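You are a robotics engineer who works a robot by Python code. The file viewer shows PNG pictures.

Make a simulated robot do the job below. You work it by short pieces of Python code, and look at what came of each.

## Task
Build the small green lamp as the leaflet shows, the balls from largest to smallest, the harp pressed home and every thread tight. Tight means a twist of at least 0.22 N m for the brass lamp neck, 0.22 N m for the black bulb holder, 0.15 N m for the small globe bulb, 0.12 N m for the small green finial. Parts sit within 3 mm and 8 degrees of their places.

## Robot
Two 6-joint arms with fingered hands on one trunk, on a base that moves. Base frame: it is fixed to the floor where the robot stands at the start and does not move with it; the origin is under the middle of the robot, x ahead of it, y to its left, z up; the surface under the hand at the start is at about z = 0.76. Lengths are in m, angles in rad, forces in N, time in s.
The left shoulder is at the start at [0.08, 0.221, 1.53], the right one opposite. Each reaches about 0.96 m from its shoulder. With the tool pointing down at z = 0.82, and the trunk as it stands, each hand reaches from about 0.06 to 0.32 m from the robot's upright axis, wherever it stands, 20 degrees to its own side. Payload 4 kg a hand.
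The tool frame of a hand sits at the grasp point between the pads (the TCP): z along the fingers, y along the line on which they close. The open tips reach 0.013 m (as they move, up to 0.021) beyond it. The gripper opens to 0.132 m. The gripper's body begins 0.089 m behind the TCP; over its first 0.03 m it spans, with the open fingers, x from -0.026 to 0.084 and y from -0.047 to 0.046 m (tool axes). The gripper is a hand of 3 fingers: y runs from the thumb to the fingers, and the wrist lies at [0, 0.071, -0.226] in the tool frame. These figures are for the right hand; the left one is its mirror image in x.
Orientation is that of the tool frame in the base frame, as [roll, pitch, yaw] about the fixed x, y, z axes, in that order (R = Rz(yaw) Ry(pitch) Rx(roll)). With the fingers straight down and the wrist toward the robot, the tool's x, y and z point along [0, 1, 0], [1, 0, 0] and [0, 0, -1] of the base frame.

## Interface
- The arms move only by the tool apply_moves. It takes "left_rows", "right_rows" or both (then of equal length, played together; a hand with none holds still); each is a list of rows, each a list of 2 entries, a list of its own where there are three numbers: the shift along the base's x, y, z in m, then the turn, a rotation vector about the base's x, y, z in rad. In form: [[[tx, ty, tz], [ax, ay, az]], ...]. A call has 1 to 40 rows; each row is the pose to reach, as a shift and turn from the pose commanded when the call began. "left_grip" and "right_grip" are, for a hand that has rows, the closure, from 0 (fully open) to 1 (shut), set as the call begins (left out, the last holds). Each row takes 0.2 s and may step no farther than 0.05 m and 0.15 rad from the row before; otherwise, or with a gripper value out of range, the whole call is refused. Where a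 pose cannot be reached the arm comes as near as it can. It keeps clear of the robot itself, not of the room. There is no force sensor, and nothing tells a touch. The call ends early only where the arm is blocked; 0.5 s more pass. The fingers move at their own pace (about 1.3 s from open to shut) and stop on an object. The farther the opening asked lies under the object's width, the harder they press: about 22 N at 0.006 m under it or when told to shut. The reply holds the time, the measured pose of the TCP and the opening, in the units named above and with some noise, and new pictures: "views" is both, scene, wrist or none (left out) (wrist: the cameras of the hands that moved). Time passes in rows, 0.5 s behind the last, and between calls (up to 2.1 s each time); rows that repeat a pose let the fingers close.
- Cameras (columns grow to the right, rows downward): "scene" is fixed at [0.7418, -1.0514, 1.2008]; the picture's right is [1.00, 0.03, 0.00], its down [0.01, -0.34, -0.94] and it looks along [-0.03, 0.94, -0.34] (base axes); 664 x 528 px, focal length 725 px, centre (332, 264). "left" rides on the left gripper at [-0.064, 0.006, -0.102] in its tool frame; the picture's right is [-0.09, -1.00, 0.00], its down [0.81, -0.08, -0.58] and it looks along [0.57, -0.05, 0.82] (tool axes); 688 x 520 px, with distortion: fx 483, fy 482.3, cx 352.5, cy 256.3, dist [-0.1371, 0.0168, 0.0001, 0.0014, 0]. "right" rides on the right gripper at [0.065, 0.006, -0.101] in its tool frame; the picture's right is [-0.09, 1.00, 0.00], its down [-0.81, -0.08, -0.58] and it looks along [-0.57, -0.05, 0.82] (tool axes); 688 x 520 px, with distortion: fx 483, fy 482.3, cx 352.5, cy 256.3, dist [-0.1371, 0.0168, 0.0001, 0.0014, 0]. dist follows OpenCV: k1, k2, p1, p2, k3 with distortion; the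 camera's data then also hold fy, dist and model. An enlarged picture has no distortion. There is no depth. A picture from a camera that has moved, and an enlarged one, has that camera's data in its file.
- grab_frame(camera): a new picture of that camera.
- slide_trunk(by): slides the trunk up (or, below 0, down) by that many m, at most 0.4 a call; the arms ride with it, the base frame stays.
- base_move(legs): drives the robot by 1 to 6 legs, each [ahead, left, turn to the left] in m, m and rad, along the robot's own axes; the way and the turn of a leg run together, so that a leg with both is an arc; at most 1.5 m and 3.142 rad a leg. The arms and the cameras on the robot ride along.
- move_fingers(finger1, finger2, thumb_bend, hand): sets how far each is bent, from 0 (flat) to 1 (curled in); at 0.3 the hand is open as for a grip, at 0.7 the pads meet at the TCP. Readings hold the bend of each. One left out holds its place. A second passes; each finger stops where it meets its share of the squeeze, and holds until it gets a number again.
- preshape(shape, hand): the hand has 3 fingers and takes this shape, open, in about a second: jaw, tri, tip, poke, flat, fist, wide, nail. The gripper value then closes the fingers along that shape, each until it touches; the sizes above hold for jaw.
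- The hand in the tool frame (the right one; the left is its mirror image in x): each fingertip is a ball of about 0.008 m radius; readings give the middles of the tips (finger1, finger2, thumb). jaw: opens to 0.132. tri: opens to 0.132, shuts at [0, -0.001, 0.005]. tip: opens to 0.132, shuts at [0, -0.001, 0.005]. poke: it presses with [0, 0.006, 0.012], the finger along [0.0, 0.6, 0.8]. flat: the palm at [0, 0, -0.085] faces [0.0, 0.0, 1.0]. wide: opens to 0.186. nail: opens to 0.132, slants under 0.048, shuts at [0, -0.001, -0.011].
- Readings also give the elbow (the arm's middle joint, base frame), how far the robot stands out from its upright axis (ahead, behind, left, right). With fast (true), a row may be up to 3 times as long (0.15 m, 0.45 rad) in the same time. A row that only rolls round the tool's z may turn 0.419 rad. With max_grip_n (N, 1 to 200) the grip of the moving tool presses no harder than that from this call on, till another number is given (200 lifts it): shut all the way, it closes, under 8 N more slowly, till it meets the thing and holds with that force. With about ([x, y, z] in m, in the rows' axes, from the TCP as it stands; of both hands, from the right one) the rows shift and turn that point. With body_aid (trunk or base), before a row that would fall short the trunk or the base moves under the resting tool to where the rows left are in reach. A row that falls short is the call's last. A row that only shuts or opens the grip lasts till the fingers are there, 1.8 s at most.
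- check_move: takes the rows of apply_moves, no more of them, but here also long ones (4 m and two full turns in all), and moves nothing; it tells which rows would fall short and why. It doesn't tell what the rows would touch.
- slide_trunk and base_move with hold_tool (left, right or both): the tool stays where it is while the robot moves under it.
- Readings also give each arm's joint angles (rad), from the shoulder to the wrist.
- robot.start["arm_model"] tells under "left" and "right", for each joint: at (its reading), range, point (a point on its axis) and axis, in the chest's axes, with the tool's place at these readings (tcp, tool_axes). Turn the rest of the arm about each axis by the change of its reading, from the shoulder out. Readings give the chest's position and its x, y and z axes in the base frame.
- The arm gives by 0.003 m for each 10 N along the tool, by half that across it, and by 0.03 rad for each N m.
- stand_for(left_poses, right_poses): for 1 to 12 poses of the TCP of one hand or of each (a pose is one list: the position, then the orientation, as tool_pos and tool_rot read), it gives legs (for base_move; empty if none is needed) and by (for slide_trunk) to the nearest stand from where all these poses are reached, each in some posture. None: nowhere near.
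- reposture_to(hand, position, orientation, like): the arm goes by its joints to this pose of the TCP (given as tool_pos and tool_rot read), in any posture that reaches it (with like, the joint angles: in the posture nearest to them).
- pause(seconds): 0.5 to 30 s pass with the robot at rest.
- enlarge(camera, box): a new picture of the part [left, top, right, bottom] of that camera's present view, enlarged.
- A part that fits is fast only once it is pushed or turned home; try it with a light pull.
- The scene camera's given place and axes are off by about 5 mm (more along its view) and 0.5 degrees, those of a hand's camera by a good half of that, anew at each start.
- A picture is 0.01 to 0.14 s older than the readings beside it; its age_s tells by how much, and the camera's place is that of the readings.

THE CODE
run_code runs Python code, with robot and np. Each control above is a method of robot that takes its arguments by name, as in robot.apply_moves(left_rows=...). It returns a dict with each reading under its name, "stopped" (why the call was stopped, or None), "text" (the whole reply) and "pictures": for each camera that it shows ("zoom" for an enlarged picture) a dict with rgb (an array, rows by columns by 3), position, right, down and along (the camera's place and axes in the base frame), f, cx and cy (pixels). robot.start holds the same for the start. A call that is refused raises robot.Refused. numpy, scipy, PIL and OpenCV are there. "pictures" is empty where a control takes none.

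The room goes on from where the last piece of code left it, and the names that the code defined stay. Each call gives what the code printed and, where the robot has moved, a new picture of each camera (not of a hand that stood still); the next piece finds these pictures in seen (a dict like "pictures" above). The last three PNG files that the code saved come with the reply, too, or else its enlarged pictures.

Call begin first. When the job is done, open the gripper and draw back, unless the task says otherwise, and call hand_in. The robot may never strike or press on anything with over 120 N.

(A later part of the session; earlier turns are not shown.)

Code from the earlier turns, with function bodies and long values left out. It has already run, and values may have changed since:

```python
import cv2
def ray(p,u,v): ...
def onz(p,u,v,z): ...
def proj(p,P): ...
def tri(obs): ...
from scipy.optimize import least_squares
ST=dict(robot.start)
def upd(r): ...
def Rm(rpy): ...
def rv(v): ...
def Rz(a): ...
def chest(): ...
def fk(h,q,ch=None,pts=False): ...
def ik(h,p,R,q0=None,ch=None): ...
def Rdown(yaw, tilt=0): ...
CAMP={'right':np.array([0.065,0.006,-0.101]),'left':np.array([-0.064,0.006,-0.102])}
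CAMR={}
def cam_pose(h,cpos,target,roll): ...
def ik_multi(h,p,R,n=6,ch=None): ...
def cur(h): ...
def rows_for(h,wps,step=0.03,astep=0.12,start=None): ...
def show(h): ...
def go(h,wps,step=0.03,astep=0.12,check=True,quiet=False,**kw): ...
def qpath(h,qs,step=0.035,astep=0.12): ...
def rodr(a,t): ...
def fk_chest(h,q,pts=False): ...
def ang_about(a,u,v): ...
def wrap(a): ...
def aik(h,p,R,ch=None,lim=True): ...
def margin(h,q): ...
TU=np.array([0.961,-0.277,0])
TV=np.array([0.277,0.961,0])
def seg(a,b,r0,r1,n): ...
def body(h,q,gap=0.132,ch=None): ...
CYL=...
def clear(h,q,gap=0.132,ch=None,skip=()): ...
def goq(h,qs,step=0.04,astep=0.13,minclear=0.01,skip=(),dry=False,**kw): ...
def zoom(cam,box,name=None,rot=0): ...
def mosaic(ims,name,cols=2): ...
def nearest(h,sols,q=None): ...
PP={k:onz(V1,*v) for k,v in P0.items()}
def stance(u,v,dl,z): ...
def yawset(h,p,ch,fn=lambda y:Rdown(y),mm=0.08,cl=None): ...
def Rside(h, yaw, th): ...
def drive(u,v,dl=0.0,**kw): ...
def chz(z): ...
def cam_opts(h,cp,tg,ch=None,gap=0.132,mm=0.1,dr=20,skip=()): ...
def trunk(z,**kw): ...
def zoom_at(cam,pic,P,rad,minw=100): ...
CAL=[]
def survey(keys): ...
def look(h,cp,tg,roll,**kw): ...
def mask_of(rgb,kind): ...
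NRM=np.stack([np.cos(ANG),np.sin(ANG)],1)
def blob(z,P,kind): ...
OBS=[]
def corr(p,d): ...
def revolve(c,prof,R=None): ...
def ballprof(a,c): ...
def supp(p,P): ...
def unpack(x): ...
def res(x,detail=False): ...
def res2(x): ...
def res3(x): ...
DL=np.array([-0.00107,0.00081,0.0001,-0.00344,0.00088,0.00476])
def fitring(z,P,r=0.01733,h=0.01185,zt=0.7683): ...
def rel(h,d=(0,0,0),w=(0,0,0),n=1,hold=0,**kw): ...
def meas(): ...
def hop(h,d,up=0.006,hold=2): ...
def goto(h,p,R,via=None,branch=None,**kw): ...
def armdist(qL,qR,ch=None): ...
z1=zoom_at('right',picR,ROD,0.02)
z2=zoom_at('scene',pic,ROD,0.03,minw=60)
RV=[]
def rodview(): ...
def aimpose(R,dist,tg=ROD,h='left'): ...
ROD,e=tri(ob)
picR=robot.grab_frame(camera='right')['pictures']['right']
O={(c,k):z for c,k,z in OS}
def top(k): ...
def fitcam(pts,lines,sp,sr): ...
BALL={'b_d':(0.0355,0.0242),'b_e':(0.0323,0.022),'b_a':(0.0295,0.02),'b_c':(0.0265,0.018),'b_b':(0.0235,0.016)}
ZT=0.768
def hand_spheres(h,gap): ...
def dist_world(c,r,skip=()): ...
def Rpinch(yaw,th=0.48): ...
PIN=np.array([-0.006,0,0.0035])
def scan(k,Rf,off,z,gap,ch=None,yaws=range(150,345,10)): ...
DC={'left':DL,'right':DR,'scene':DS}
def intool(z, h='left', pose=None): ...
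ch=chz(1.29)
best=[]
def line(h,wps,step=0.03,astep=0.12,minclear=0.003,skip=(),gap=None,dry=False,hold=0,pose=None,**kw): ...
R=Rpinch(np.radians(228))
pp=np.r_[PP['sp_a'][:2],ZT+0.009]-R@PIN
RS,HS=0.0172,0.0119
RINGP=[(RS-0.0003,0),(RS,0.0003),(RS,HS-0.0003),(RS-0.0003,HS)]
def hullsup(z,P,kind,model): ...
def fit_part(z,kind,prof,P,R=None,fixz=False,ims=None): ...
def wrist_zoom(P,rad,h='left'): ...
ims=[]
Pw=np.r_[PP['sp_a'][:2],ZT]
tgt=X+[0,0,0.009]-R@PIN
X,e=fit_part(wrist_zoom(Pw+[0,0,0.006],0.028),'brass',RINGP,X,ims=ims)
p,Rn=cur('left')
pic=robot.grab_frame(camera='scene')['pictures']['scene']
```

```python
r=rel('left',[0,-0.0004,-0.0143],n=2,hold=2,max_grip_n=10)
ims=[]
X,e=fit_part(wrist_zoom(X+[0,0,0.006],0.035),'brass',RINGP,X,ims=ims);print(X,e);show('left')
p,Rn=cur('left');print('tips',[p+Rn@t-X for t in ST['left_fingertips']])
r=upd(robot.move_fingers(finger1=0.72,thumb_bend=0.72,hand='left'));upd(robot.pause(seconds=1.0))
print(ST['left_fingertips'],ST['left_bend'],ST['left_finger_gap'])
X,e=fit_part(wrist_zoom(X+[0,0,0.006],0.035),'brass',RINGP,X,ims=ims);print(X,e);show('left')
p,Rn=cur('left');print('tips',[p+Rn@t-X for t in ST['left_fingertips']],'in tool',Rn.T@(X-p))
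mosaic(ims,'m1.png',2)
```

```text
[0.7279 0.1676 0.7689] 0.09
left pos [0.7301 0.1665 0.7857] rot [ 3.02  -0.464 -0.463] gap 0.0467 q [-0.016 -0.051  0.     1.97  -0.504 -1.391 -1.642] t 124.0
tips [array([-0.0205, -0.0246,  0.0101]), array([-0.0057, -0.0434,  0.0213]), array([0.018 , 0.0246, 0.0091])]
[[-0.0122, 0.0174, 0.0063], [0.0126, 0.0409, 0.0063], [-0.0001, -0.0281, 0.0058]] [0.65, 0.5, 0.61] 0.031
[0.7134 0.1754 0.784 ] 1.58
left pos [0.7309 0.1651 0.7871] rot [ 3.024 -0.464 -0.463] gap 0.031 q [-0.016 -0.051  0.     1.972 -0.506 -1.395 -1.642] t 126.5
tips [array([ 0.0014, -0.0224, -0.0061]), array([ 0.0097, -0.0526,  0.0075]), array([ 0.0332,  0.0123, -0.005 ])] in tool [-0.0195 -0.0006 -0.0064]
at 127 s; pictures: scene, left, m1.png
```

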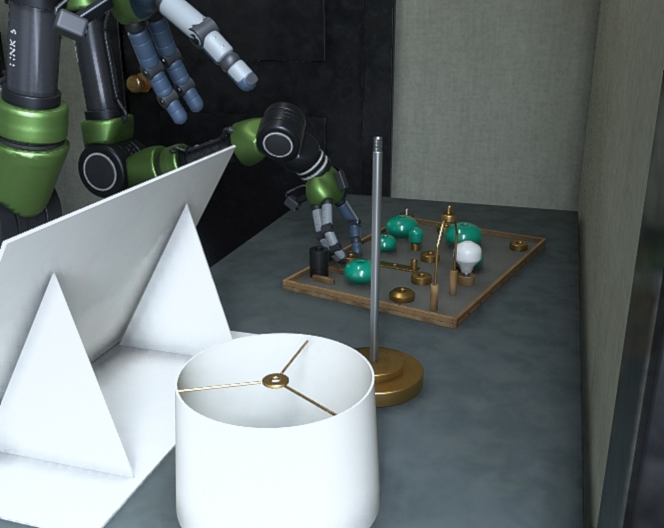

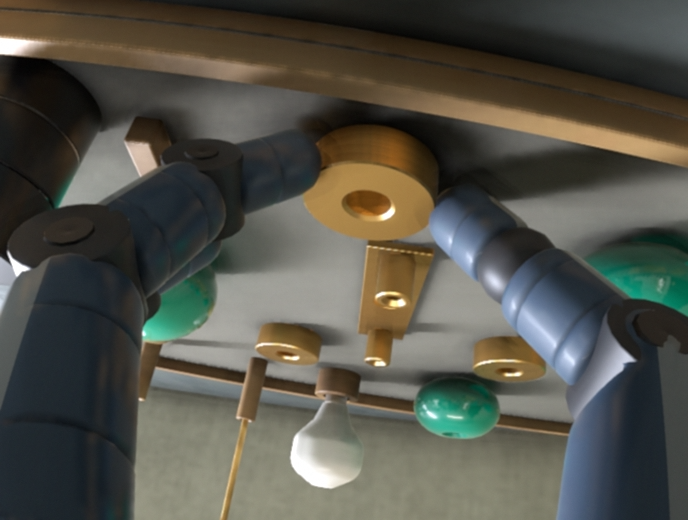

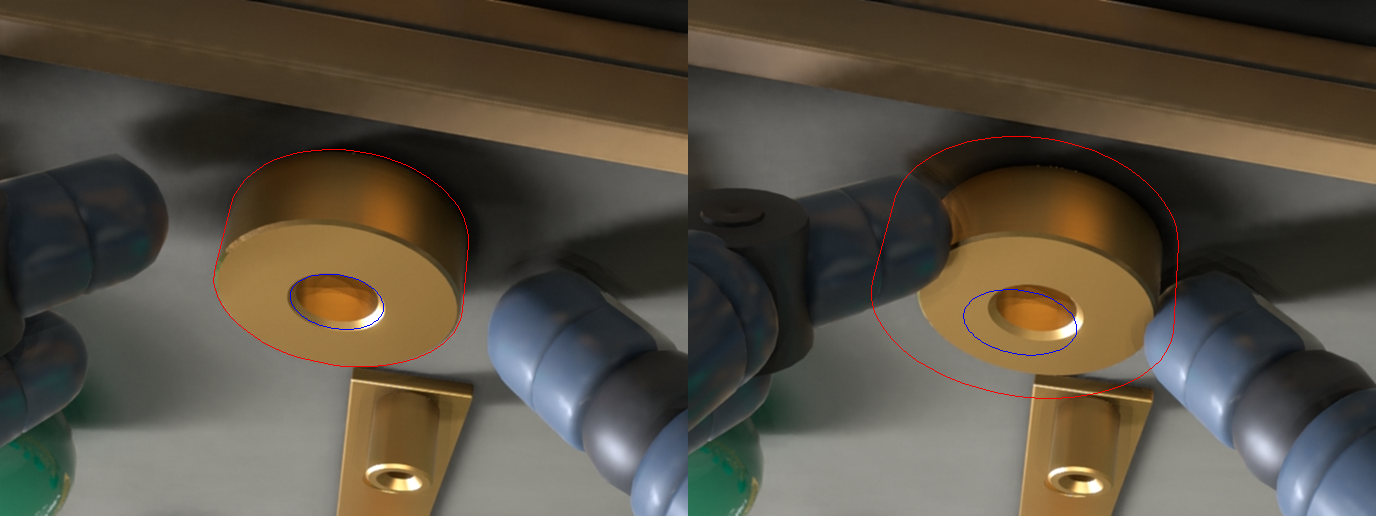

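```python
from scipy.ndimage import map_coordinates
def edge_search(z,uv,nr,rng_,sig=1.2):
    a=cv2.GaussianBlur(np.sqrt(z['rgb'].astype(np.float32)),(0,0),sig);t=np.arange(-rng_-1,rng_+1.01,0.5)
    tg=np.stack([-nr[:,1],nr[:,0]],1);g=0
    for o in(-2,0,2):
        xy=uv[:,None,:]+nr[:,None,:]*t[None,:,None]+tg[:,None,:]*o-0.5
        g=g+np.stack([map_coordinates(a[...,c],[xy[...,1],xy[...,0]],order=1,mode='nearest') for c in range(3)],-1)/3
    g=g[:,2:]-g[:,:-2];t=t[1:-1];m=g.mean(-1,keepdims=True)
    s=np.sqrt(m[...,0]**2+6*((g-m)**2).sum(-1));s=s*np.exp(-0.5*(t/(0.9*rng_))**2)
    i=s.argmax(1);H,W=a.shape[:2];ok=(uv[:,0]>3)&(uv[:,1]>3)&(uv[:,0]<W-3)&(uv[:,1]<H-3)
    return uv+nr*t[i][:,None],s.max(1)*ok
def model_edges(z,c,R,prof,circles,n=90):
    # outline of a convex body of revolution plus named circles; gives body-frame points and image normals
    L=[];N=[]
    if prof:
        B=revolve([0,0,0],prof);uv=proj(z,c+B@R.T);idx=cv2.convexHull(uv.astype(np.float32),returnPoints=False)[:,0]
        b=B[idx];u=uv[idx];b2=np.roll(b,-1,0);u2=np.roll(u,-1,0);ln=np.linalg.norm(u2-u,axis=1);cs=np.r_[0,np.cumsum(ln)]
        for s in np.linspace(0,cs[-1],n,endpoint=False):
            j=min(np.searchsorted(cs,s,'right')-1,len(ln)-1);f=(s-cs[j])/max(ln[j],1e-9);L.append(b[j]+(b2[j]-b[j])*f);d=(u2[j]-u[j])/max(ln[j],1e-9);N.append([d[1],-d[0]])
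    for r_,z_ in circles:
        B=revolve([0,0,0],[(r_,z_)])[::2];uv=proj(z,c+B@R.T);d=np.roll(uv,-1,0)-np.roll(uv,1,0);d/=np.linalg.norm(d,axis=1)[:,None]
        L+=list(B);N+=list(np.stack([d[:,1],-d[:,0]],1))
    return np.array(L),np.array(N)
def fit_edges(zs_,c,prof,circles,R=None,tilt=False,rngs=(2.5,1.5,0.8,0.5,0.35),ims=None,prior=None,lab=''):
    if isinstance(zs_,dict): zs_=[zs_]
    x=np.r_[np.array(c,float),0,0];R=np.eye(3) if R is None else R;c0=x[:3].copy()
    RR=lambda x:rv([x[3]*50,x[4]*50,0])@R
    for rg in rngs:
        D=[]
        for z in zs_:
            sc_=((x[:3]-z['position'])@z['along'])/z['f']*1000
            L,N=model_edges(z,x[:3],RR(x),prof,circles);uv=proj(z,x[:3]+L@RR(x).T);e,w=edge_search(z,uv,N,max(2.5,rg/sc_));D.append((z,L,N,e,np.clip(w/0.35,0,1),sc_))
        def f(x):
            r=[((proj(z,x[:3]+L@RR(x).T)-e)*N).sum(1)*sc_*w for z,L,N,e,w,sc_ in D]
            return np.r_[np.concatenate(r),x[3:]*(1 if tilt else 1e6),(x[:3]-c0)*(np.array(prior) if prior is not None else 10)]
        x=least_squares(f,x,x_scale=0.001,loss='cauchy',f_scale=max(rg/6,0.08)).x
    inl=[]
    for z,L,N,e,w,sc_ in D:
        uv=proj(z,x[:3]+L@RR(x).T);good=(np.abs(((uv-e)*N).sum(1))*sc_<0.2)&(w>0.4);inl.append(round(float(good.mean()),2))
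        if ims is not None:
            im=z['rgb'].copy()
            for u_,g_ in zip(uv,good): cv2.circle(im,(int(u_[0]),int(u_[1])),1,(0,0,255) if g_ else (255,0,0),-1)
            if np.array(z['down'])[2]>0: im=np.ascontiguousarray(np.rot90(im,2))
            if lab: cv2.putText(im,lab,(10,30),0,0.9,(255,255,0),2)
            ims.append(im)
    return x[:3],RR(x),inl
RINGC=[(RS-0.0002,HS),(0.0067,HS)]
r=rel('left',[0,0,0.06],n=6,hold=2);p,Rn=cur('left');T=np.array(ST['left_fingertips']);print(T)
c0=p+Rn@((T[0]+T[2])/2)-[0,0,0.008];ims=[]
z=wrist_zoom(c0+[0,0,0.006],0.028)
X,RX,inl=fit_edges(z,c0,RINGP,RINGC,tilt=True,ims=ims);print(X,RX[:,2],inl,'in tool',Rn.T@(X-p),X-c0)
pic=robot.grab_frame(camera='scene')['pictures']['scene'];ims.append(zoom_at('scene',pic,X,0.04)['rgb'])
mosaic(ims,'m1.png',2)
```

```text
[[-0.0125  0.0127  0.0058]
 [ 0.0126  0.0409  0.0063]
 [-0.0003 -0.0258  0.0072]]
[0.7226 0.1766 0.8352] [0.1137 0.2157 0.9698] [0.26] in tool [-0.015  -0.0057  0.0047] [-0.0079  0.0033  0.0059]
at 128 s; pictures: scene, left, m1.png
```

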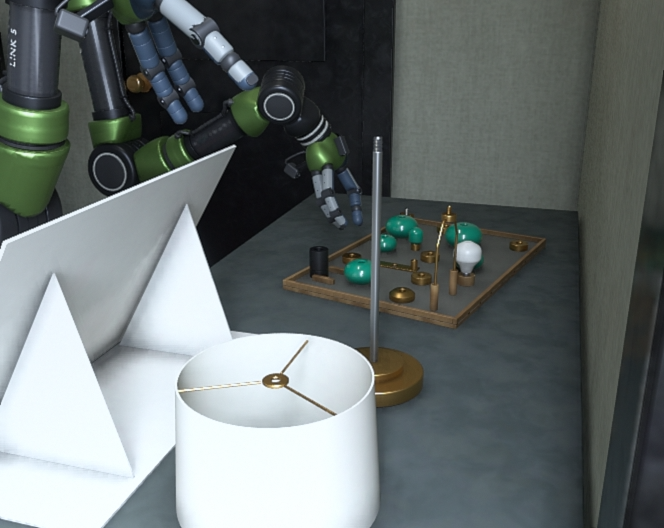

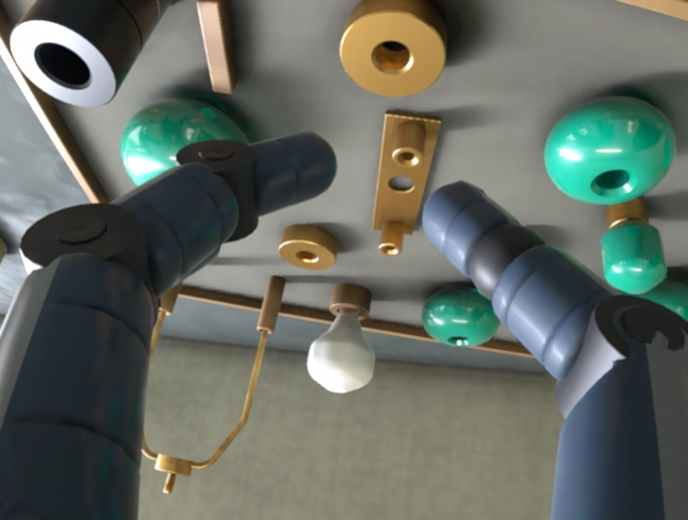

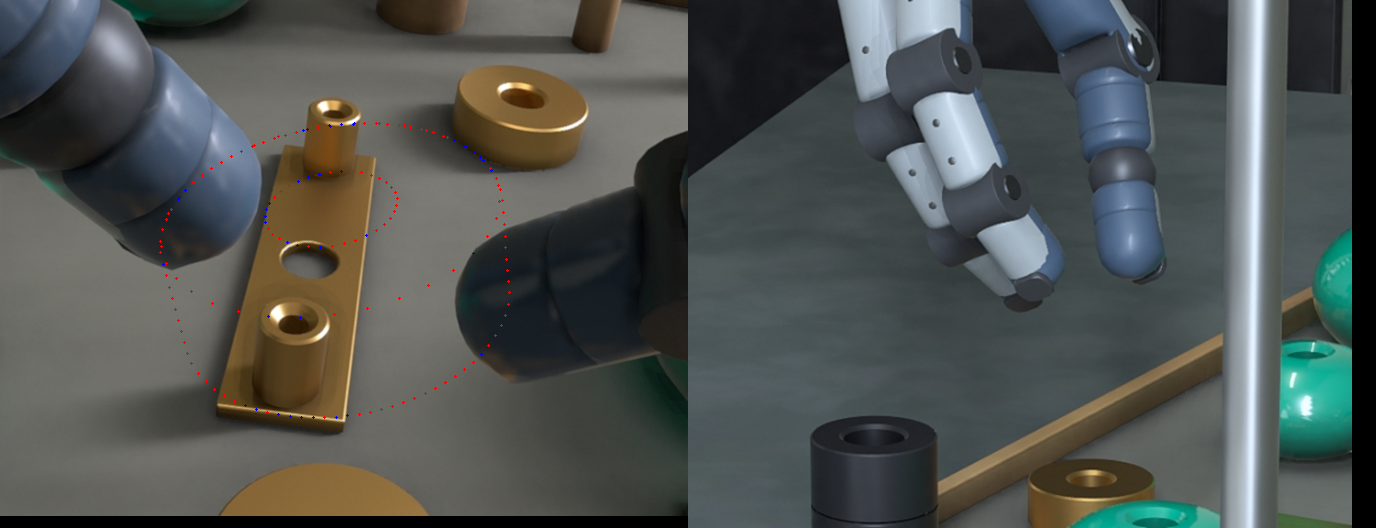

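```python
r=rel('left',[0,0,0.08],n=3,grip=0.0)
CV=[]
def calview(keys=('sp_a','sp_b','sp_c')):
    upd(robot.pause(seconds=0.7));raw=robot.grab_frame(camera='left')['pictures']['left'];pic=intool(raw,'left',cur('left'));Z={}
    for k in keys:
        uv=proj(pic,PP[k]);rp=0.02*483/((PP[k]-pic['position'])@pic['along'])
        if not(rp<uv[1]<520-rp and 100+rp<uv[0]<600-rp): continue
        Z[k]=zoom_at('left',pic,PP[k],0.028)
    CV.append(dict(Z=Z,pose=cur('left'),raw=raw,q=ST['left_joint angles']));print(list(Z))
PP['sp_a'][:2]=[0.729,0.167]
plan=[]
for yaw,th,tilt,dist in[(228,0.45,0,0.19),(228,0.45,0,0.36),(228,0.0,0,0.36),(228,0.0,0,0.2),(270,0.2,0,0.2),(300,0.2,0,0.3),(260,-0.5,0,0.22),(200,-0.4,0,0.2),(185,0.1,0,0.22),(185,0.1,0,0.34)]:
    R=Rside('left',np.radians(yaw),th);p=aimpose(R,dist,(PP['sp_b']+PP['sp_c'])/2+[-0.02,0,0]);s=[q for q in aik('left',p,R) if q[5]<0 and q[6]<0]
    print(yaw,th,dist,p,s,[clear('left',q) for q in s])
    if s and margin('left',s[0])>0.04 and clear('left',s[0])[0]>0.015 and s[0][3]>0.25: plan.append(s[0])
print(len(plan));goq('left',plan,dry=True)
```

```text
228 0.45 0.19 [0.7914 0.1643 0.8031] [array([ 0.0292,  0.101 ,  0.    ,  1.8275, -0.4523, -1.2528, -1.8963])] [(-0.002, 'b_a')]
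228 0.45 0.36 [0.6753 0.2567 0.886 ] [array([ 0.2468, -0.1435,  0.    ,  2.3571, -0.2833, -1.4503, -2.1835])] [(0.094, 'b_e')]
228 0.0 0.36 [0.7271 0.21   0.967 ] [array([-0.0114,  0.3757,  0.    ,  2.0622, -0.6897, -1.9908, -2.4476])] [(0.14, 'holder')]
228 0.0 0.2 [0.8009 0.1551 0.836 ] [array([-0.0729,  0.401 ,  0.    ,  1.5772, -0.6422, -1.6571, -2.1152])] [(0.016, 'fin')]
270 0.2 0.2 [0.7799 0.1201 0.8248] [array([-0.1827,  0.4002,  0.    ,  1.5308, -0.7805, -1.9901, -1.3455])] [(0.003, 'b_a')]
300 0.2 0.3 [0.7307 0.049  0.8936] [] []
260 -0.5 0.22 [0.824  0.122  0.8725] [] []
200 -0.4 0.2 [0.8294 0.1444 0.8508] [array([-0.1557,  0.5675,  0.    ,  1.2978, -0.7279, -1.5436, -2.607 ])] [(0.031, 'b_a')]
185 0.1 0.22 [0.8296 0.1936 0.8458] [array([ 0.1378,  0.3503,  0.    ,  1.6814, -0.0741, -1.3329, -2.8841])] [(0.035, 'b_d')]
185 0.1 0.34 [0.8164 0.2709 0.9367] [] []
4
rows 19 clear (0.009, 'fin') margin 0.118
at 130 s; pictures: scene, left
```

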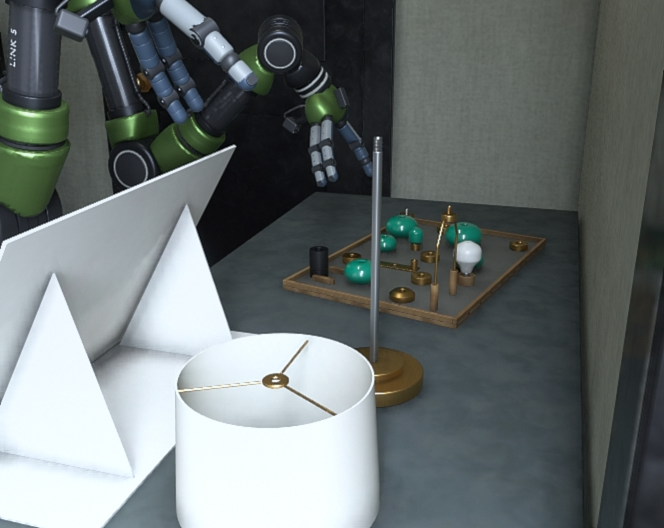

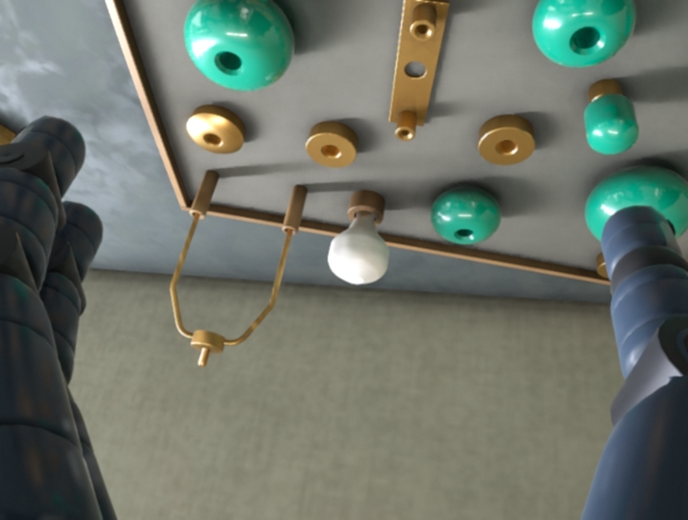

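```python
calview()
rel('left',grip=0.35,hold=2)
plan=[]
for yaw,th,dist in[(228,0.45,0.27),(228,0.45,0.2),(228,0.45,0.15),(228,0.0,0.15),(215,0.0,0.2),(200,-0.4,0.17),(200,-0.4,0.26),(185,-0.6,0.2),(185,0.1,0.2),(255,0.4,0.2),(280,0.55,0.22)]:
    R=Rside('left',np.radians(yaw),th);p=aimpose(R,dist,PP['sp_a'])+[0,0,0.01];s=[q for q in aik('left',p,R) if q[5]<0 and q[6]<0]
    ok=s and margin('left',s[0])>0.04 and clear('left',s[0],0.09)[0]>0.012
    print(yaw,th,dist,p,[clear('left',q,0.09) for q in s],bool(ok))
    if ok:
        try: goq('left',[s[0]],minclear=0.008);calview()
        except AssertionError: print('skipped')
for q in([0.2468,-0.1435,0,2.3571,-0.2833,-1.4503,-2.1835],):
    try: goq('left',[q],minclear=0.008);calview()
    except AssertionError: print('skipped')
```

```text
['sp_b', 'sp_c']
228 0.45 0.27 [0.6241 0.2498 0.8521] [(0.075, 'table')] True
rows 5 clear (0.075, 'table') margin 0.157
left pos [0.632  0.2475 0.8522] rot [-3.14  -0.449 -0.735] gap 0.0872 q [ 0.206 -0.328  0.     2.405 -0.319 -1.326 -2.11 ] t 133.6
['sp_a', 'sp_b', 'sp_c']
228 0.45 0.2 [0.6719 0.2118 0.8179] [(0.035, 'rim')] True
rows 2 clear (0.035, 'rim') margin 0.256
left pos [0.6732 0.2121 0.8164] rot [-3.14  -0.447 -0.735] gap 0.0872 q [ 0.091 -0.234  0.     2.222 -0.407 -1.279 -1.977] t 135.3
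['sp_a', 'sp_b', 'sp_c']
228 0.45 0.15 [0.7061 0.1846 0.7935] [(0.006, 'rim')] False
228 0.0 0.15 [0.7113 0.18   0.8051] [(0.014, 'holder')] True
rows 4 clear (0.008, 'rim') margin 0.326
left pos [0.7136 0.1781 0.8021] rot [-3.141  0.004 -0.73 ] gap 0.0872 q [-0.094  0.134  0.     1.859 -0.651 -1.681 -2.107] t 137.4
['sp_a']
215 0.0 0.2 [0.696  0.2055 0.846 ] [(0.045, 'b_b')] True
rows 2 clear (0.028, 'b_b') margin 0.342
left pos [0.6999 0.202  0.8426] rot [ 3.136  0.009 -0.957] gap 0.0872 q [-0.03   0.093  0.     2.04  -0.541 -1.658 -2.403] t 139.1
['sp_a', 'sp_b']
200 -0.4 0.17 [0.7204 0.181  0.8315] [(0.024, 'b_b')] True
rows 4 clear (0.025, 'b_b') margin 0.335
left pos [0.723  0.18   0.8299] rot [ 3.135  0.398 -1.222] gap 0.0872 q [-0.182  0.243  0.     1.745 -0.735 -1.653 -2.667] t 141.1
['sp_a']
200 -0.4 0.26 [0.7094 0.197  0.9194] [(0.104, 'holder')] True
rows 3 clear (0.053, 'b_b') margin 0.144
left pos [0.7123 0.1958 0.9159] rot [ 3.14   0.404 -1.22 ] gap 0.0872 q [-0.162  0.298  0.     1.941 -0.763 -1.824 -2.855] t 143.0
['sp_a', 'sp_b']
185 -0.6 0.2 [0.7235 0.1733 0.8637] [(0.056, 'holder')] True
rows 3 clear (0.055, 'holder') margin 0.063
left pos [0.726  0.1727 0.8635] rot [ 3.134  0.606 -1.493] gap 0.0871 q [-0.271  0.25   0.     1.772 -0.819 -1.614 -2.951] t 144.9
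['sp_a']
185 0.1 0.2 [0.7192 0.2228 0.8407] [(0.029, 'b_b')] True
rows 6 clear (0.02, 'b_b') margin 0.056
left pos [0.724  0.2227 0.835 ] rot [ 3.138 -0.101 -1.487] gap 0.0871 q [ 0.18   0.059  0.     2.051 -0.042 -1.408 -2.927] t 147.4
['sp_a', 'sp_b']
255 0.4 0.2 [0.6596 0.1805 0.8215] [(0.018, 'holder')] True
rows 11 clear (0.019, 'holder') margin 0.208
left pos [0.6634 0.1771 0.8201] rot [ 3.14  -0.398 -0.262] gap 0.0871 q [-0.197 -0.126  0.     2.149 -0.777 -1.744 -1.459] t 150.8
['sp_a', 'sp_b', 'sp_c']
280 0.55 0.22 [0.6378 0.1448 0.8185] [] False
rows 4 clear (0.035, 'holder') margin 0.209
left pos [0.6793 0.253  0.8825] rot [ 3.138 -0.448 -0.737] gap 0.0871 q [ 0.246 -0.14   0.     2.349 -0.279 -1.447 -2.185] t 152.9
['sp_a', 'sp_b', 'sp_c']
at 154 s; pictures: scene, left, 375_zoom.png, 376_zoom.png, 377_zoom.png
```

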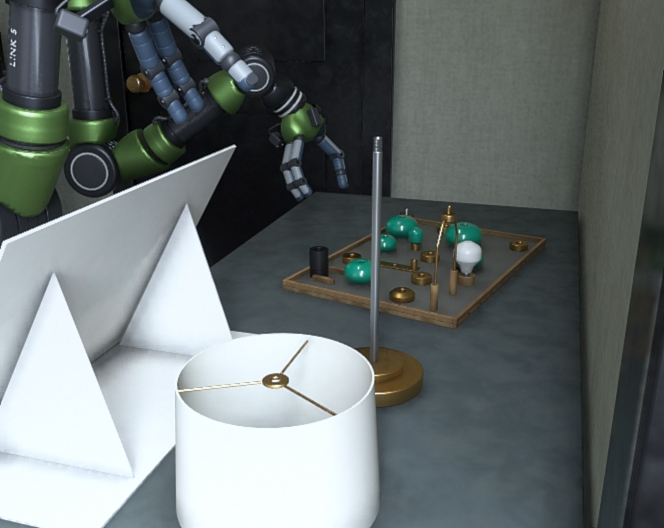

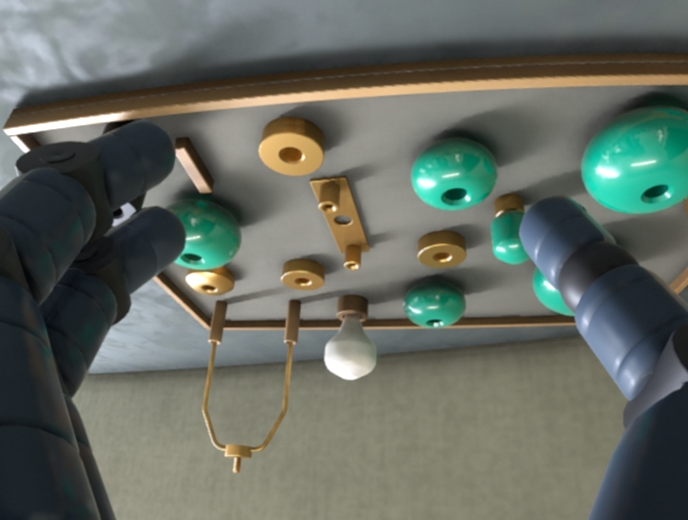

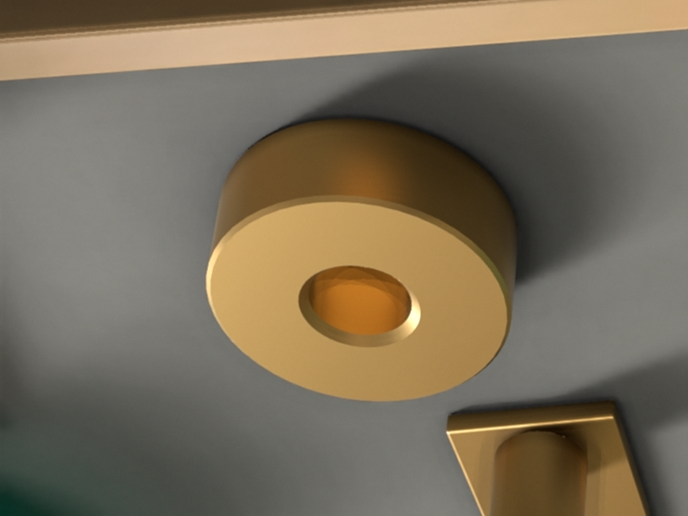

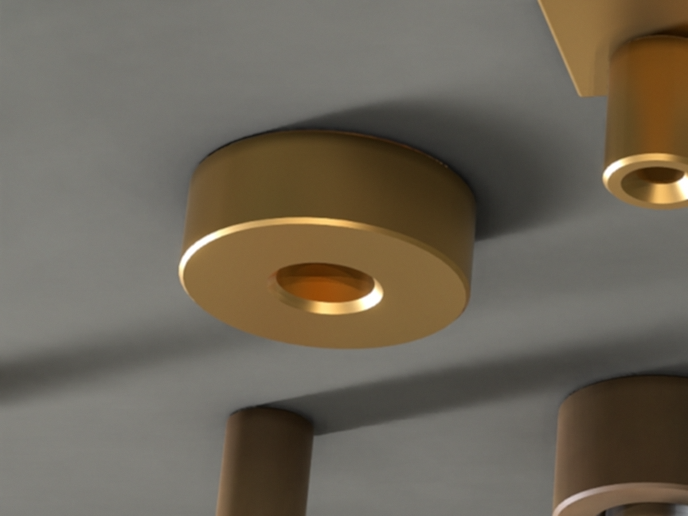

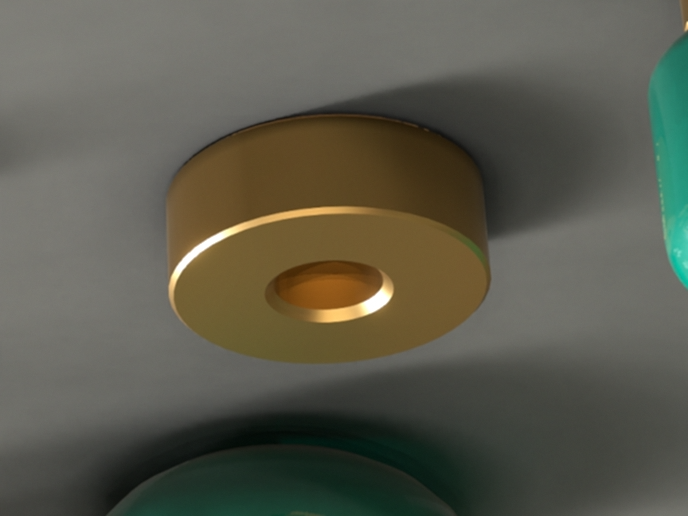

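```python
RINGP=[(RS-0.0005,0),(RS,0.0005),(RS,HS-0.0005),(RS-0.0005,HS)];RINGC=[(0.0066,HS)]
VIEWS=[]
for i,c in enumerate(CAL): VIEWS.append((c['pose'],c['pic'],{k+('0' if k=='sp_a' else ''):z for k,z in c['Z'].items() if (i,k) in[(o[0],o[1]) for o in OBS] and k in('sp_a','sp_b','sp_c')}))
for c in CV: VIEWS.append((c['pose'],c['raw'],c['Z']))
M=[];ims=[]
for i,((p,R),raw,Z) in enumerate(VIEWS):
    pm=(p+raw['position']-R@CAMP['left'])/2
    for k,z in Z.items():
        zz=intool(z,'left',(pm,R));P=np.r_[PP[k[:4]][:2],ZT]
        X,_,inl=fit_edges(zz,P,RINGP,RINGC,rngs=(3,2,1.2,0.8,0.5,0.35),ims=ims,lab='%d %s'%(i,k),prior=[0.1]*3)
        Rc=np.array([zz['right'],zz['down'],zz['along']]).T;m=Rc.T@(X-zz['position'])
        print(i,k,X,inl,round(m[2],3))
        if inl[0]>0.7: M.append((i,k,m,pm,R))
names=['sp_a0','sp_a','sp_b','sp_c']
def f(x):
    d=x[:6];s=x[6];X=x[7:15].reshape(4,2);zt=x[15];pe=x[16:].reshape(-1,3);r=[]
    for i,k,m,pm,R in M:
        Rc=R@CAMR['left'];c=pm+pe[i]+R@CAMP['left']+Rc@d[:3];Rn=Rc@rv(d[3:])
        e=Rn.T@(np.r_[X[names.index(k)],zt]-c)-m*(1+s);u=m/np.linalg.norm(m);ea=e@u
        r+=list((e-ea*u)/(0.0001+0.0007*m[2]))+[ea/(0.0003+0.004*m[2])]
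    return np.r_[r,pe.ravel()/0.0005,d/np.array([.003,.003,.006,.006,.006,.006])]
x0=np.r_[DL,0,np.ravel([PP[k[:4]][:2] for k in names]),ZT,np.zeros(3*len(VIEWS))]
s4=least_squares(f,x0,x_scale=0.001,loss='soft_l1');J=s4.jac;sd=np.sqrt(np.diag(np.linalg.inv(J.T@J)))
print(s4.cost,len(s4.fun),'\ncam',s4.x[:6]*1000,sd[:6]*1000,'scale',s4.x[6],sd[6],s4.x[7:16],'\n',np.round(s4.x[16:].reshape(-1,3)*1000,1).T)
mosaic([cv2.resize(i,None,fx=0.33,fy=0.33,interpolation=cv2.INTER_AREA) for i in ims],'m1.png',6)
```

```text
0 sp_a0 [0.73   0.1657 0.7657] [0.83] 0.279
0 sp_b [0.8484 0.07   0.7686] [0.8] 0.314
0 sp_c [0.8739 0.1806 0.7679] [0.78] 0.327
1 sp_a0 [0.7303 0.1654 0.7688] [0.85] 0.251
1 sp_b [0.8485 0.0693 0.7681] [0.79] 0.292
1 sp_c [0.8741 0.18   0.7678] [0.76] 0.304
2 sp_b [0.848  0.0702 0.7687] [0.94] 0.303
2 sp_c [0.8734 0.1805 0.7687] [0.87] 0.284
3 sp_c [0.8759 0.1819 0.7631] [0.75] 0.266
4 sp_a0 [0.731  0.1654 0.7652] [0.83] 0.28
4 sp_b [0.8494 0.0696 0.7689] [0.79] 0.315
4 sp_c [0.8749 0.1802 0.7686] [0.75] 0.328
5 sp_a0 [0.7318 0.1653 0.7653] [0.83] 0.191
5 sp_b [0.8488 0.0707 0.7703] [0.9] 0.267
5 sp_c [0.8743 0.181  0.77  ] [0.84] 0.256
6 sp_b [0.8478 0.0726 0.7675] [0.93] 0.326
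6 sp_c [0.8729 0.183  0.7677] [0.86] 0.298
7 sp_a [0.7161 0.1799 0.7802] [0.3] 0.249
7 sp_b [0.8469 0.0722 0.7696] [0.92] 0.402
7 sp_c [0.8718 0.1821 0.7698] [0.99] 0.359
8 sp_a [0.7181 0.1776 0.7786] [0.26] 0.187
8 sp_b [0.8466 0.0721 0.77  ] [0.91] 0.337
8 sp_c [0.8715 0.1819 0.7702] [0.92] 0.294
9 sp_a [0.7334 0.1683 0.7707] [0.9] 0.158
10 sp_a [0.7345 0.1692 0.77  ] [0.9] 0.207
10 sp_b [0.8489 0.0721 0.7706] [0.93] 0.291
11 sp_a [0.7362 0.1666 0.7637] [0.66] 0.188
12 sp_a [0.7362 0.1648 0.7589] [0.55] 0.282
12 sp_b [0.85   0.0695 0.7703] [0.88] 0.301
13 sp_a [0.7358 0.1668 0.7675] [0.79] 0.216
14 sp_a [0.7349 0.1563 0.7548] [0.13] 0.225
14 sp_b [0.8499 0.0727 0.7703] [0.94] 0.28
15 sp_a [0.7329 0.1663 0.7692] [0.9] 0.207
15 sp_b [0.8463 0.0701 0.7698] [0.91] 0.317
15 sp_c [0.8712 0.1798 0.77  ] [0.94] 0.319
16 sp_a [0.7318 0.1683 0.7683] [0.94] 0.257
16 sp_b [0.8461 0.0716 0.7689] [0.97] 0.388
16 sp_c [0.8711 0.1816 0.7691] [0.96] 0.344
32.60562678977405 189 
cam [-1.054   1.4069  5.0289 -1.3287  0.8438  0.2607] [0.7551 0.6209 0.8896 1.8942 2.3781 2.3461] scale -0.008283455834788041 0.003469551115878202 [0.7324 0.1649 0.7357 0.1667 0.8498 0.0707 0.8743 0.1802 0.7672] 
 [[ 0.2  0.1 -0.1 -0.7 -0.7 -0.9  0.1  0.3  0.3  0.2 -0.1  0.   0.  -0.  -0.1  0.   1.5]
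 [-0.3  0.1  0.1 -1.1  0.   0.2 -0.6  0.1  0.4  0.  -0.7  0.   0.3  0.  -0.3  0.9  0.3]
 [ 0.3  0.4  0.1  0.1  0.1 -0.2  0.2 -0.1 -0.4 -0.1 -0.1 -0.  -0.1  0.2  0.1 -0.4 -0.1]]
at 154 s; pictures: m1.png
```

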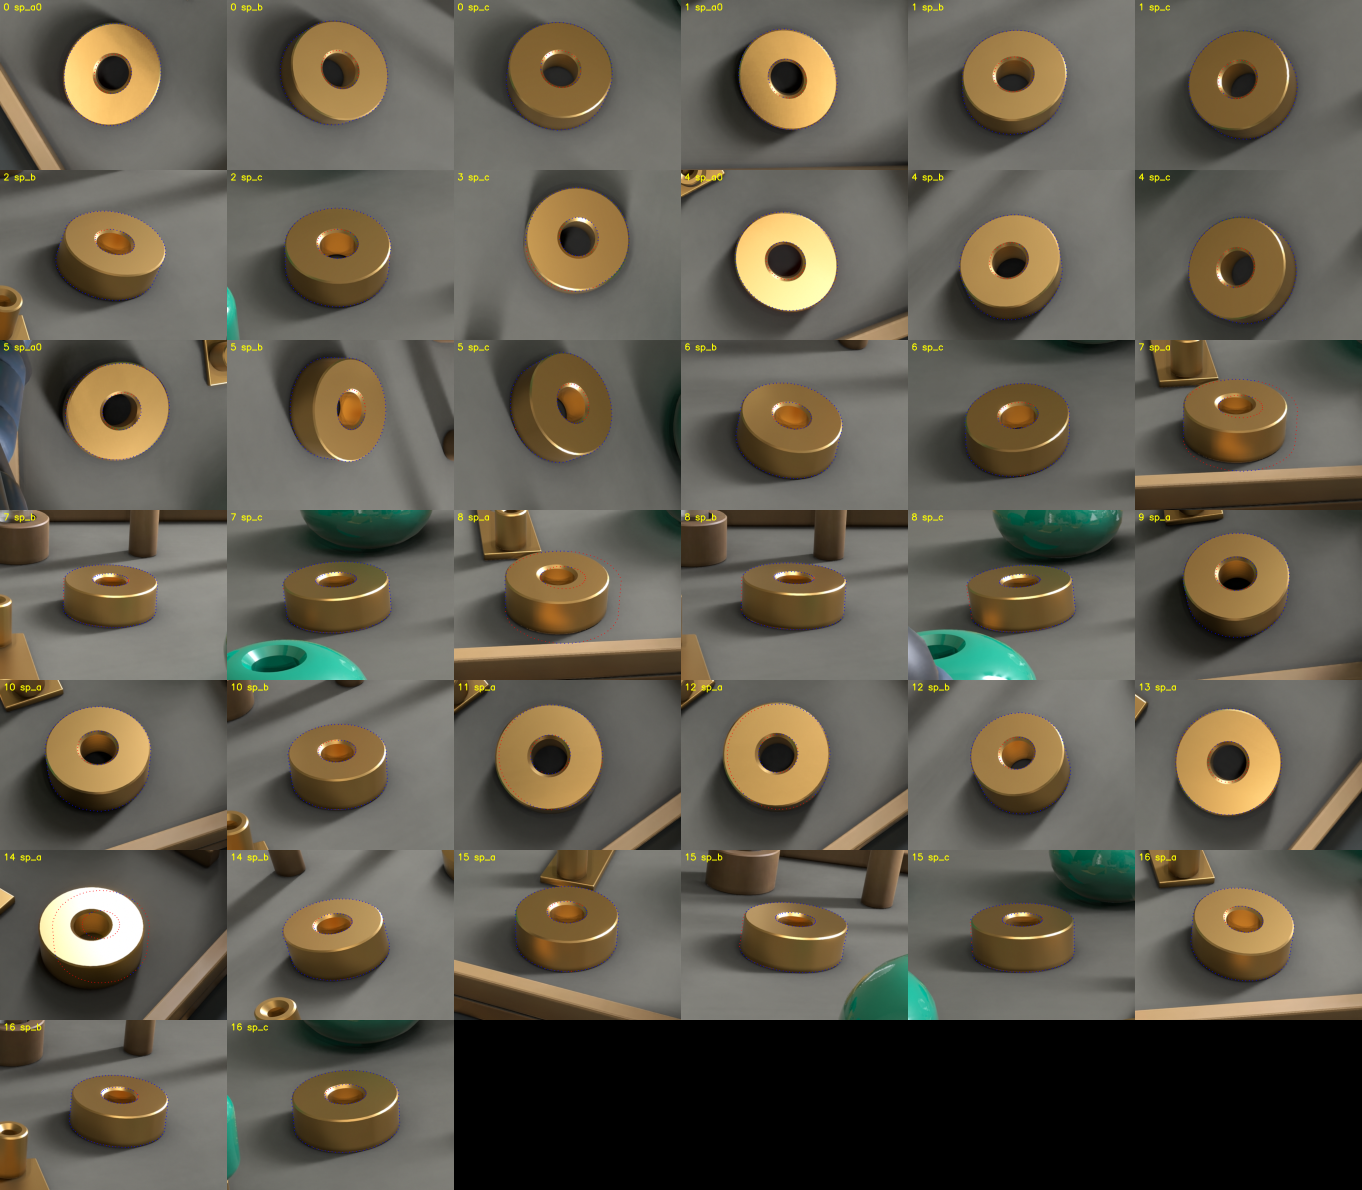

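```python
DL=s4.x[:6].copy();DC['left']=DL;ZT=0.7672
for j,k in enumerate(names[1:]): PP[k][:2]=s4.x[9+2*j:11+2*j]
RS,HS=0.017,0.0119;RINGP=[(RS-0.0005,0),(RS,0.0005),(RS,HS-0.0005),(RS-0.0005,HS)];RINGC=[(0.00655,HS)]
M=[]
for i,((p,R),raw,Z) in enumerate(VIEWS):
    pm=(p+raw['position']-R@CAMP['left'])/2
    for k,z in Z.items():
        zz=intool(z,'left',(pm,R));P=np.r_[PP[k][:2] if k!='sp_a0' else s4.x[7:9],ZT]
        X,_,inl=fit_edges(zz,P,RINGP,RINGC,rngs=(1.5,1.0,0.7,0.5,0.35),prior=[0.1]*3)
        Rc=np.array([zz['right'],zz['down'],zz['along']]).T;m=Rc.T@(X-zz['position'])
        if inl[0]>0.7: M.append((i,k,m,pm,R))
print(len(M))
s4=least_squares(f,s4.x,x_scale=0.001,loss='soft_l1');J=s4.jac;sd=np.sqrt(np.diag(np.linalg.inv(J.T@J)))
print(s4.cost,len(s4.fun),'\ncam',s4.x[:6]*1000,sd[:6]*1000,'scale',s4.x[6],sd[6],s4.x[7:16])
DL=s4.x[:6].copy();DC['left']=DL;ZT=s4.x[15]
for j,k in enumerate(names[1:]): PP[k][:2]=s4.x[9+2*j:11+2*j]
def avgpose(pose,raw,h='left'):
    p,R=pose;return (p+raw['position']-R@CAMP[h])/2,R
ob=[(intool(v['top'],'left',avgpose(v['pose'],v['pic'])),*uv) for v,uv in zip(RV,[(306.5,497),(287,382),(299.5,352),(327,422)])]
ROD,e=tri(ob);print(ROD,e*1000,[round(w/o[0]['f']*((ROD-o[0]['position'])@o[0]['along'])*1000,2) for o,w in zip(ob,(132,134,134,131))])
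# re-measure the other parts with the corrected camera
for k in BALL:
    Xs=[]
    for c in CAL:
        if k in c['Z']:
            zz=intool(c['Z'][k],'left',avgpose(c['pose'],c['pic']));Xs.append(zz)
    a,c_=BALL[k];X,_,inl=fit_edges(Xs,np.r_[PP[k][:2],ZT+c_*0.96],ballprof(a*0.99,c_*0.99),[],rngs=(3,2,1.2,0.8));print(k,X,inl);PP[k]=X
Xs=[intool(c['Z']['sp_e'],'left',avgpose(c['pose'],c['pic'])) for c in CAL if 'sp_e' in c['Z']]
X,_,inl=fit_edges(Xs,np.r_[1.044,0.246,ZT],RINGP,RINGC,rngs=(3,2,1.2,0.8));print(X,inl);PP['sp_e'][:2]=X[:2]
Xs=[intool(c['Z']['sp_d'],'left',avgpose(c['pose'],c['pic'])) for c in CAL if 'sp_d' in c['Z']]
X,_,inl=fit_edges(Xs,np.r_[0.921,0.352,ZT],RINGP,RINGC,rngs=(3,2,1.2,0.8));print(X,inl);PP['sp_d'][:2]=X[:2]
def top(k): return np.r_[PP[k][:2] if k!='sp_a' else s4.x[7:9],ZT+HS]
DS=fitcam([(O['scene',k],top(k),np.array(uv),0.0006) for k,uv in(('sp_a',(365,250)),('sp_b',(369,244)),('sp_e',(364,246)),('sp_c',(367,249)))]+[(z2,ROD,np.array([352,66]),0.0002)],[(O['scene','sp_a'],(580,264),0.0002),(O['scene','cap'],(139,500),0.0002),(z2,(346,500),0.0002)],0.006,0.009)
DR=fitcam([(O['right',k],top(k),np.array(uv),0.0006) for k,uv in(('sp_b',(331,276)),('sp_e',(336,261)))]+[(z1,ROD,np.array([333,384]),0.0002)],[(z1,(329.5,5),0.0002),(picR,(359,32),0.0005)],0.003,0.006)
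DC['scene']=DS;DC['right']=DR
```

```text
38
24.548747110357418 209 
cam [-1.1639  1.5769  5.2117 -0.813   1.2877  1.1084] [0.6476 0.5197 0.8178 1.5998 2.0287 2.1547] scale -9.736217172427885e-05 0.0031518553124379434 [0.7324 0.1652 0.7359 0.1668 0.8496 0.0708 0.8743 0.1802 0.7673]
[ 0.7638 -0.2565  1.0585] [0.2762 0.3862 0.7374 0.6443] [np.float64(9.91), np.float64(9.94), np.float64(9.82), np.float64(9.83)]
b_d [0.9435 0.257  0.7882] [0.46, 0.43, 0.43, 0.26, 0.31]
b_e [0.833  0.3201 0.784 ] [0.39, 0.67, 0.47, 0.14, 0.29]
b_a [0.7502 0.0638 0.7842] [0.18, 0.3, 0.03, 0.22, 0.16, 0.23]
b_c [0.9363 0.14   0.7825] [0.19, 0.27, 0.54, 0.41, 0.16, 0.17]
b_b [0.7959 0.2298 0.7802] [0.42, 0.31, 0.54, 0.22, 0.24, 0.29]
[1.0435 0.2467 0.7677] [0.62, 0.17, 0.9, 0.16, 0.12]
[0.9214 0.3522 0.7656] [0.8, 0.11, 0.06, 0.24, 0.14]
[-3.4058  7.0157 13.2317  6.6682 -1.7849  1.5799] [ 0.4 -0.2  0.6 -0.3 -0.8  0.2  0.3 -0.1  0.6  0.2 -0.2  0.1 -0.7 -0.6  1.2  2.2  0.7 -0.2  0.2]
[-2.0231  2.9793 -2.9126 -1.0663  3.5892 -0.7037] [ 0.7  0.2 -0.2 -0.1 -0.1  0.  -0.1  0.7 -0.7  1.  -1.  -0.2  0.6 -0.1]
at 154 s; pictures: none, as the robot has not moved
```

```python
for k in PP:
    if k in CYL: CYL[k][:2]=PP[k][:2]
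CYL['rod']=[ROD[0],ROD[1],0.005,ROD[2]]
PIN=np.array([-0.006,0.0,0.005])
def fingers(a=None,b=None,c=None,h='left',wait=0.5):
    kw={k:float(v) for k,v in(('finger1',a),('finger2',b),('thumb_bend',c)) if v is not None}
    upd(robot.move_fingers(hand=h,**kw))
    if wait: upd(robot.pause(seconds=wait))
    print('tips',np.array(ST[h+'_fingertips'])*1000,ST[h+'_bend'])
def ring_meas(X,ims=None,tilt=False,R=None,rngs=(2.5,1.5,0.8,0.5,0.35),prior=None,lab=''):
    z=wrist_zoom(X+[0,0,0.006],0.028)
    X,RX,inl=fit_edges(z,X,RINGP,RINGC,R=R,tilt=tilt,ims=ims,rngs=rngs,prior=prior,lab=lab);print('ring',X,RX[:,2],inl);return X,RX
fingers(0.58,0.5,0.58)
R=Rpinch(np.radians(228));X=np.r_[PP['sp_a'][:2],ZT];tgt=X+[0,0,0.0092]-R@PIN
line('left',[(tgt+[0,0,0.06],R)],hold=1);line('left',[(tgt+[0,0,0.016],R)],step=0.015,hold=2,skip=('sp_a',))
ims=[];X,_=ring_meas(X,ims);p,Rn=cur('left')
tgt=X+[0,0,0.0092]-Rn@PIN;print(tgt-p)
rel('left',tgt-p,n=2,hold=2);X,_=ring_meas(X,ims);p,Rn=cur('left');print('err',X+[0,0,0.0092]-Rn@PIN-p,[p+Rn@t-X for t in ST['left_fingertips']])
mosaic(ims,'m1.png',2)
```

```text
tips [[-11.9  29.1   6.4]
 [ 11.7  40.9   5.5]
 [ -0.2 -31.2   4.7]] [0.57, 0.5, 0.57]
line 4 clear (0.041, 'holder') margin 0.29 arms 0.312
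line 4 clear (0.017, 'b_b') margin 0.50 arms 0.312
ring [0.7348 0.1663 0.7682] [-0.  0.  1.] [0.94]
[ 0.0003  0.0024 -0.017 ]
ring [0.7352 0.1661 0.7675] [-0.  0.  1.] [0.94]
err [-0.0002  0.0019 -0.0012] [array([-0.0183, -0.0251,  0.0096]), array([-0.0056, -0.0445,  0.0223]), array([0.0192, 0.0226, 0.0116])]
at 159 s; pictures: scene, left, m1.png
```

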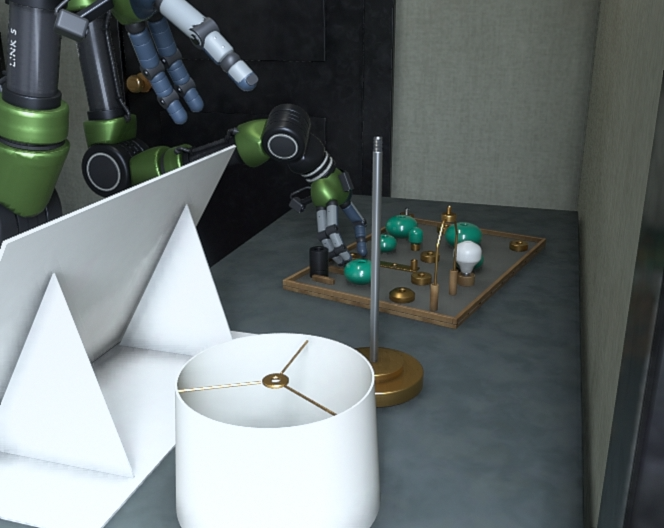

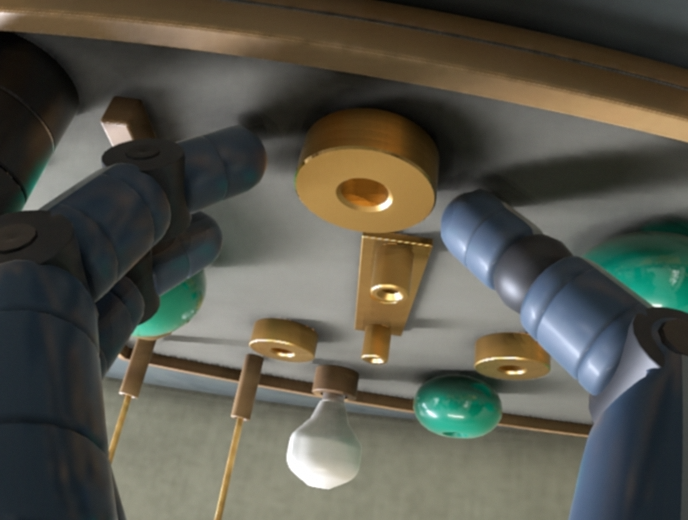

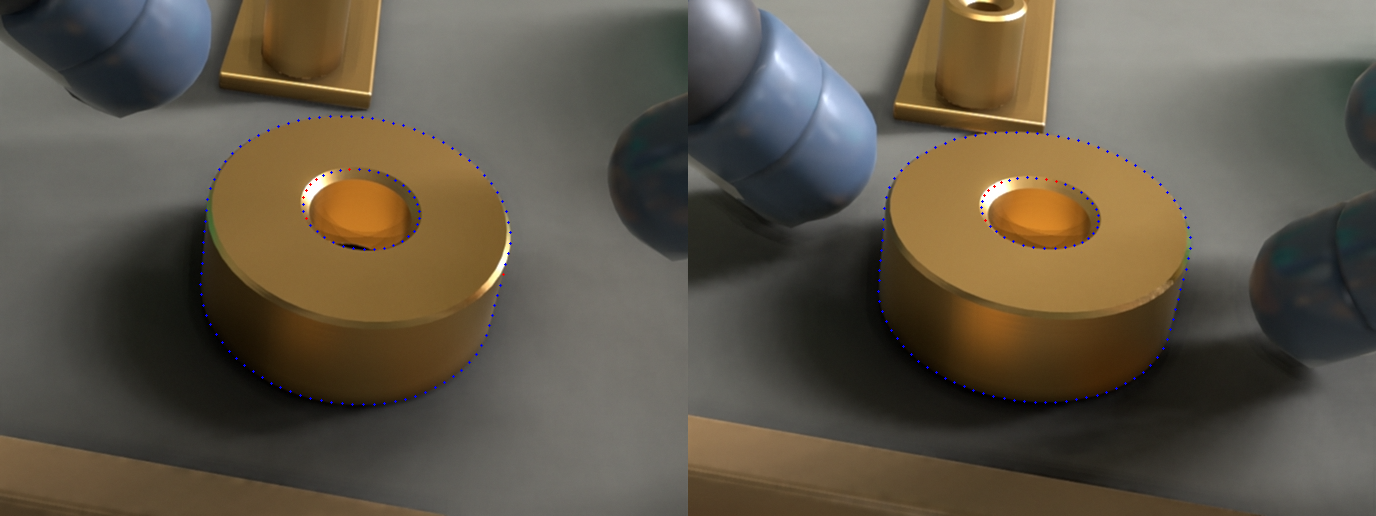

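```python
rel('left',[-0.0005,0.0015,-0.0003],hold=2);ims=[]
X,_=ring_meas(X);p,Rn=cur('left');print('err',X+[0,0,0.0092]-Rn@PIN-p)
fingers(0.72,None,0.72,wait=1.0)
X,_=ring_meas(X,ims);p,Rn=cur('left');print([p+Rn@t-X for t in ST['left_fingertips']])
XT=Rn.T@(X-p)
rel('left',[0,0,0.015],n=5,hold=2);p,Rn=cur('left');print(np.array(ST['left_fingertips'])*1000)
X,RX=ring_meas(p+Rn@XT,ims,tilt=True)
mosaic(ims,'m1.png',2)
```

```text
ring [0.7343 0.1675 0.7678] [-0.  0.  1.] [0.95]
err [ 0.0009  0.0001 -0.0011]
tips [[-11.8  16.2   6. ]
 [ 11.7  40.9   5.5]
 [  0.6 -29.2   6.9]] [0.65, 0.5, 0.61]
ring [0.7342 0.1679 0.7698] [ 0. -0.  1.] [0.25]
[array([-0.0118, -0.0119,  0.0088]), array([-0.0053, -0.0426,  0.0222]), array([0.0207, 0.0221, 0.0091])]
[[-11.8  16.2   6. ]
 [ 11.7  40.9   5.5]
 [  0.1 -30.6   7.3]]
ring [0.7284 0.1753 0.7868] [ 0.0208 -0.2212  0.975 ] [0.19]
at 165 s; pictures: scene, left, m1.png
```

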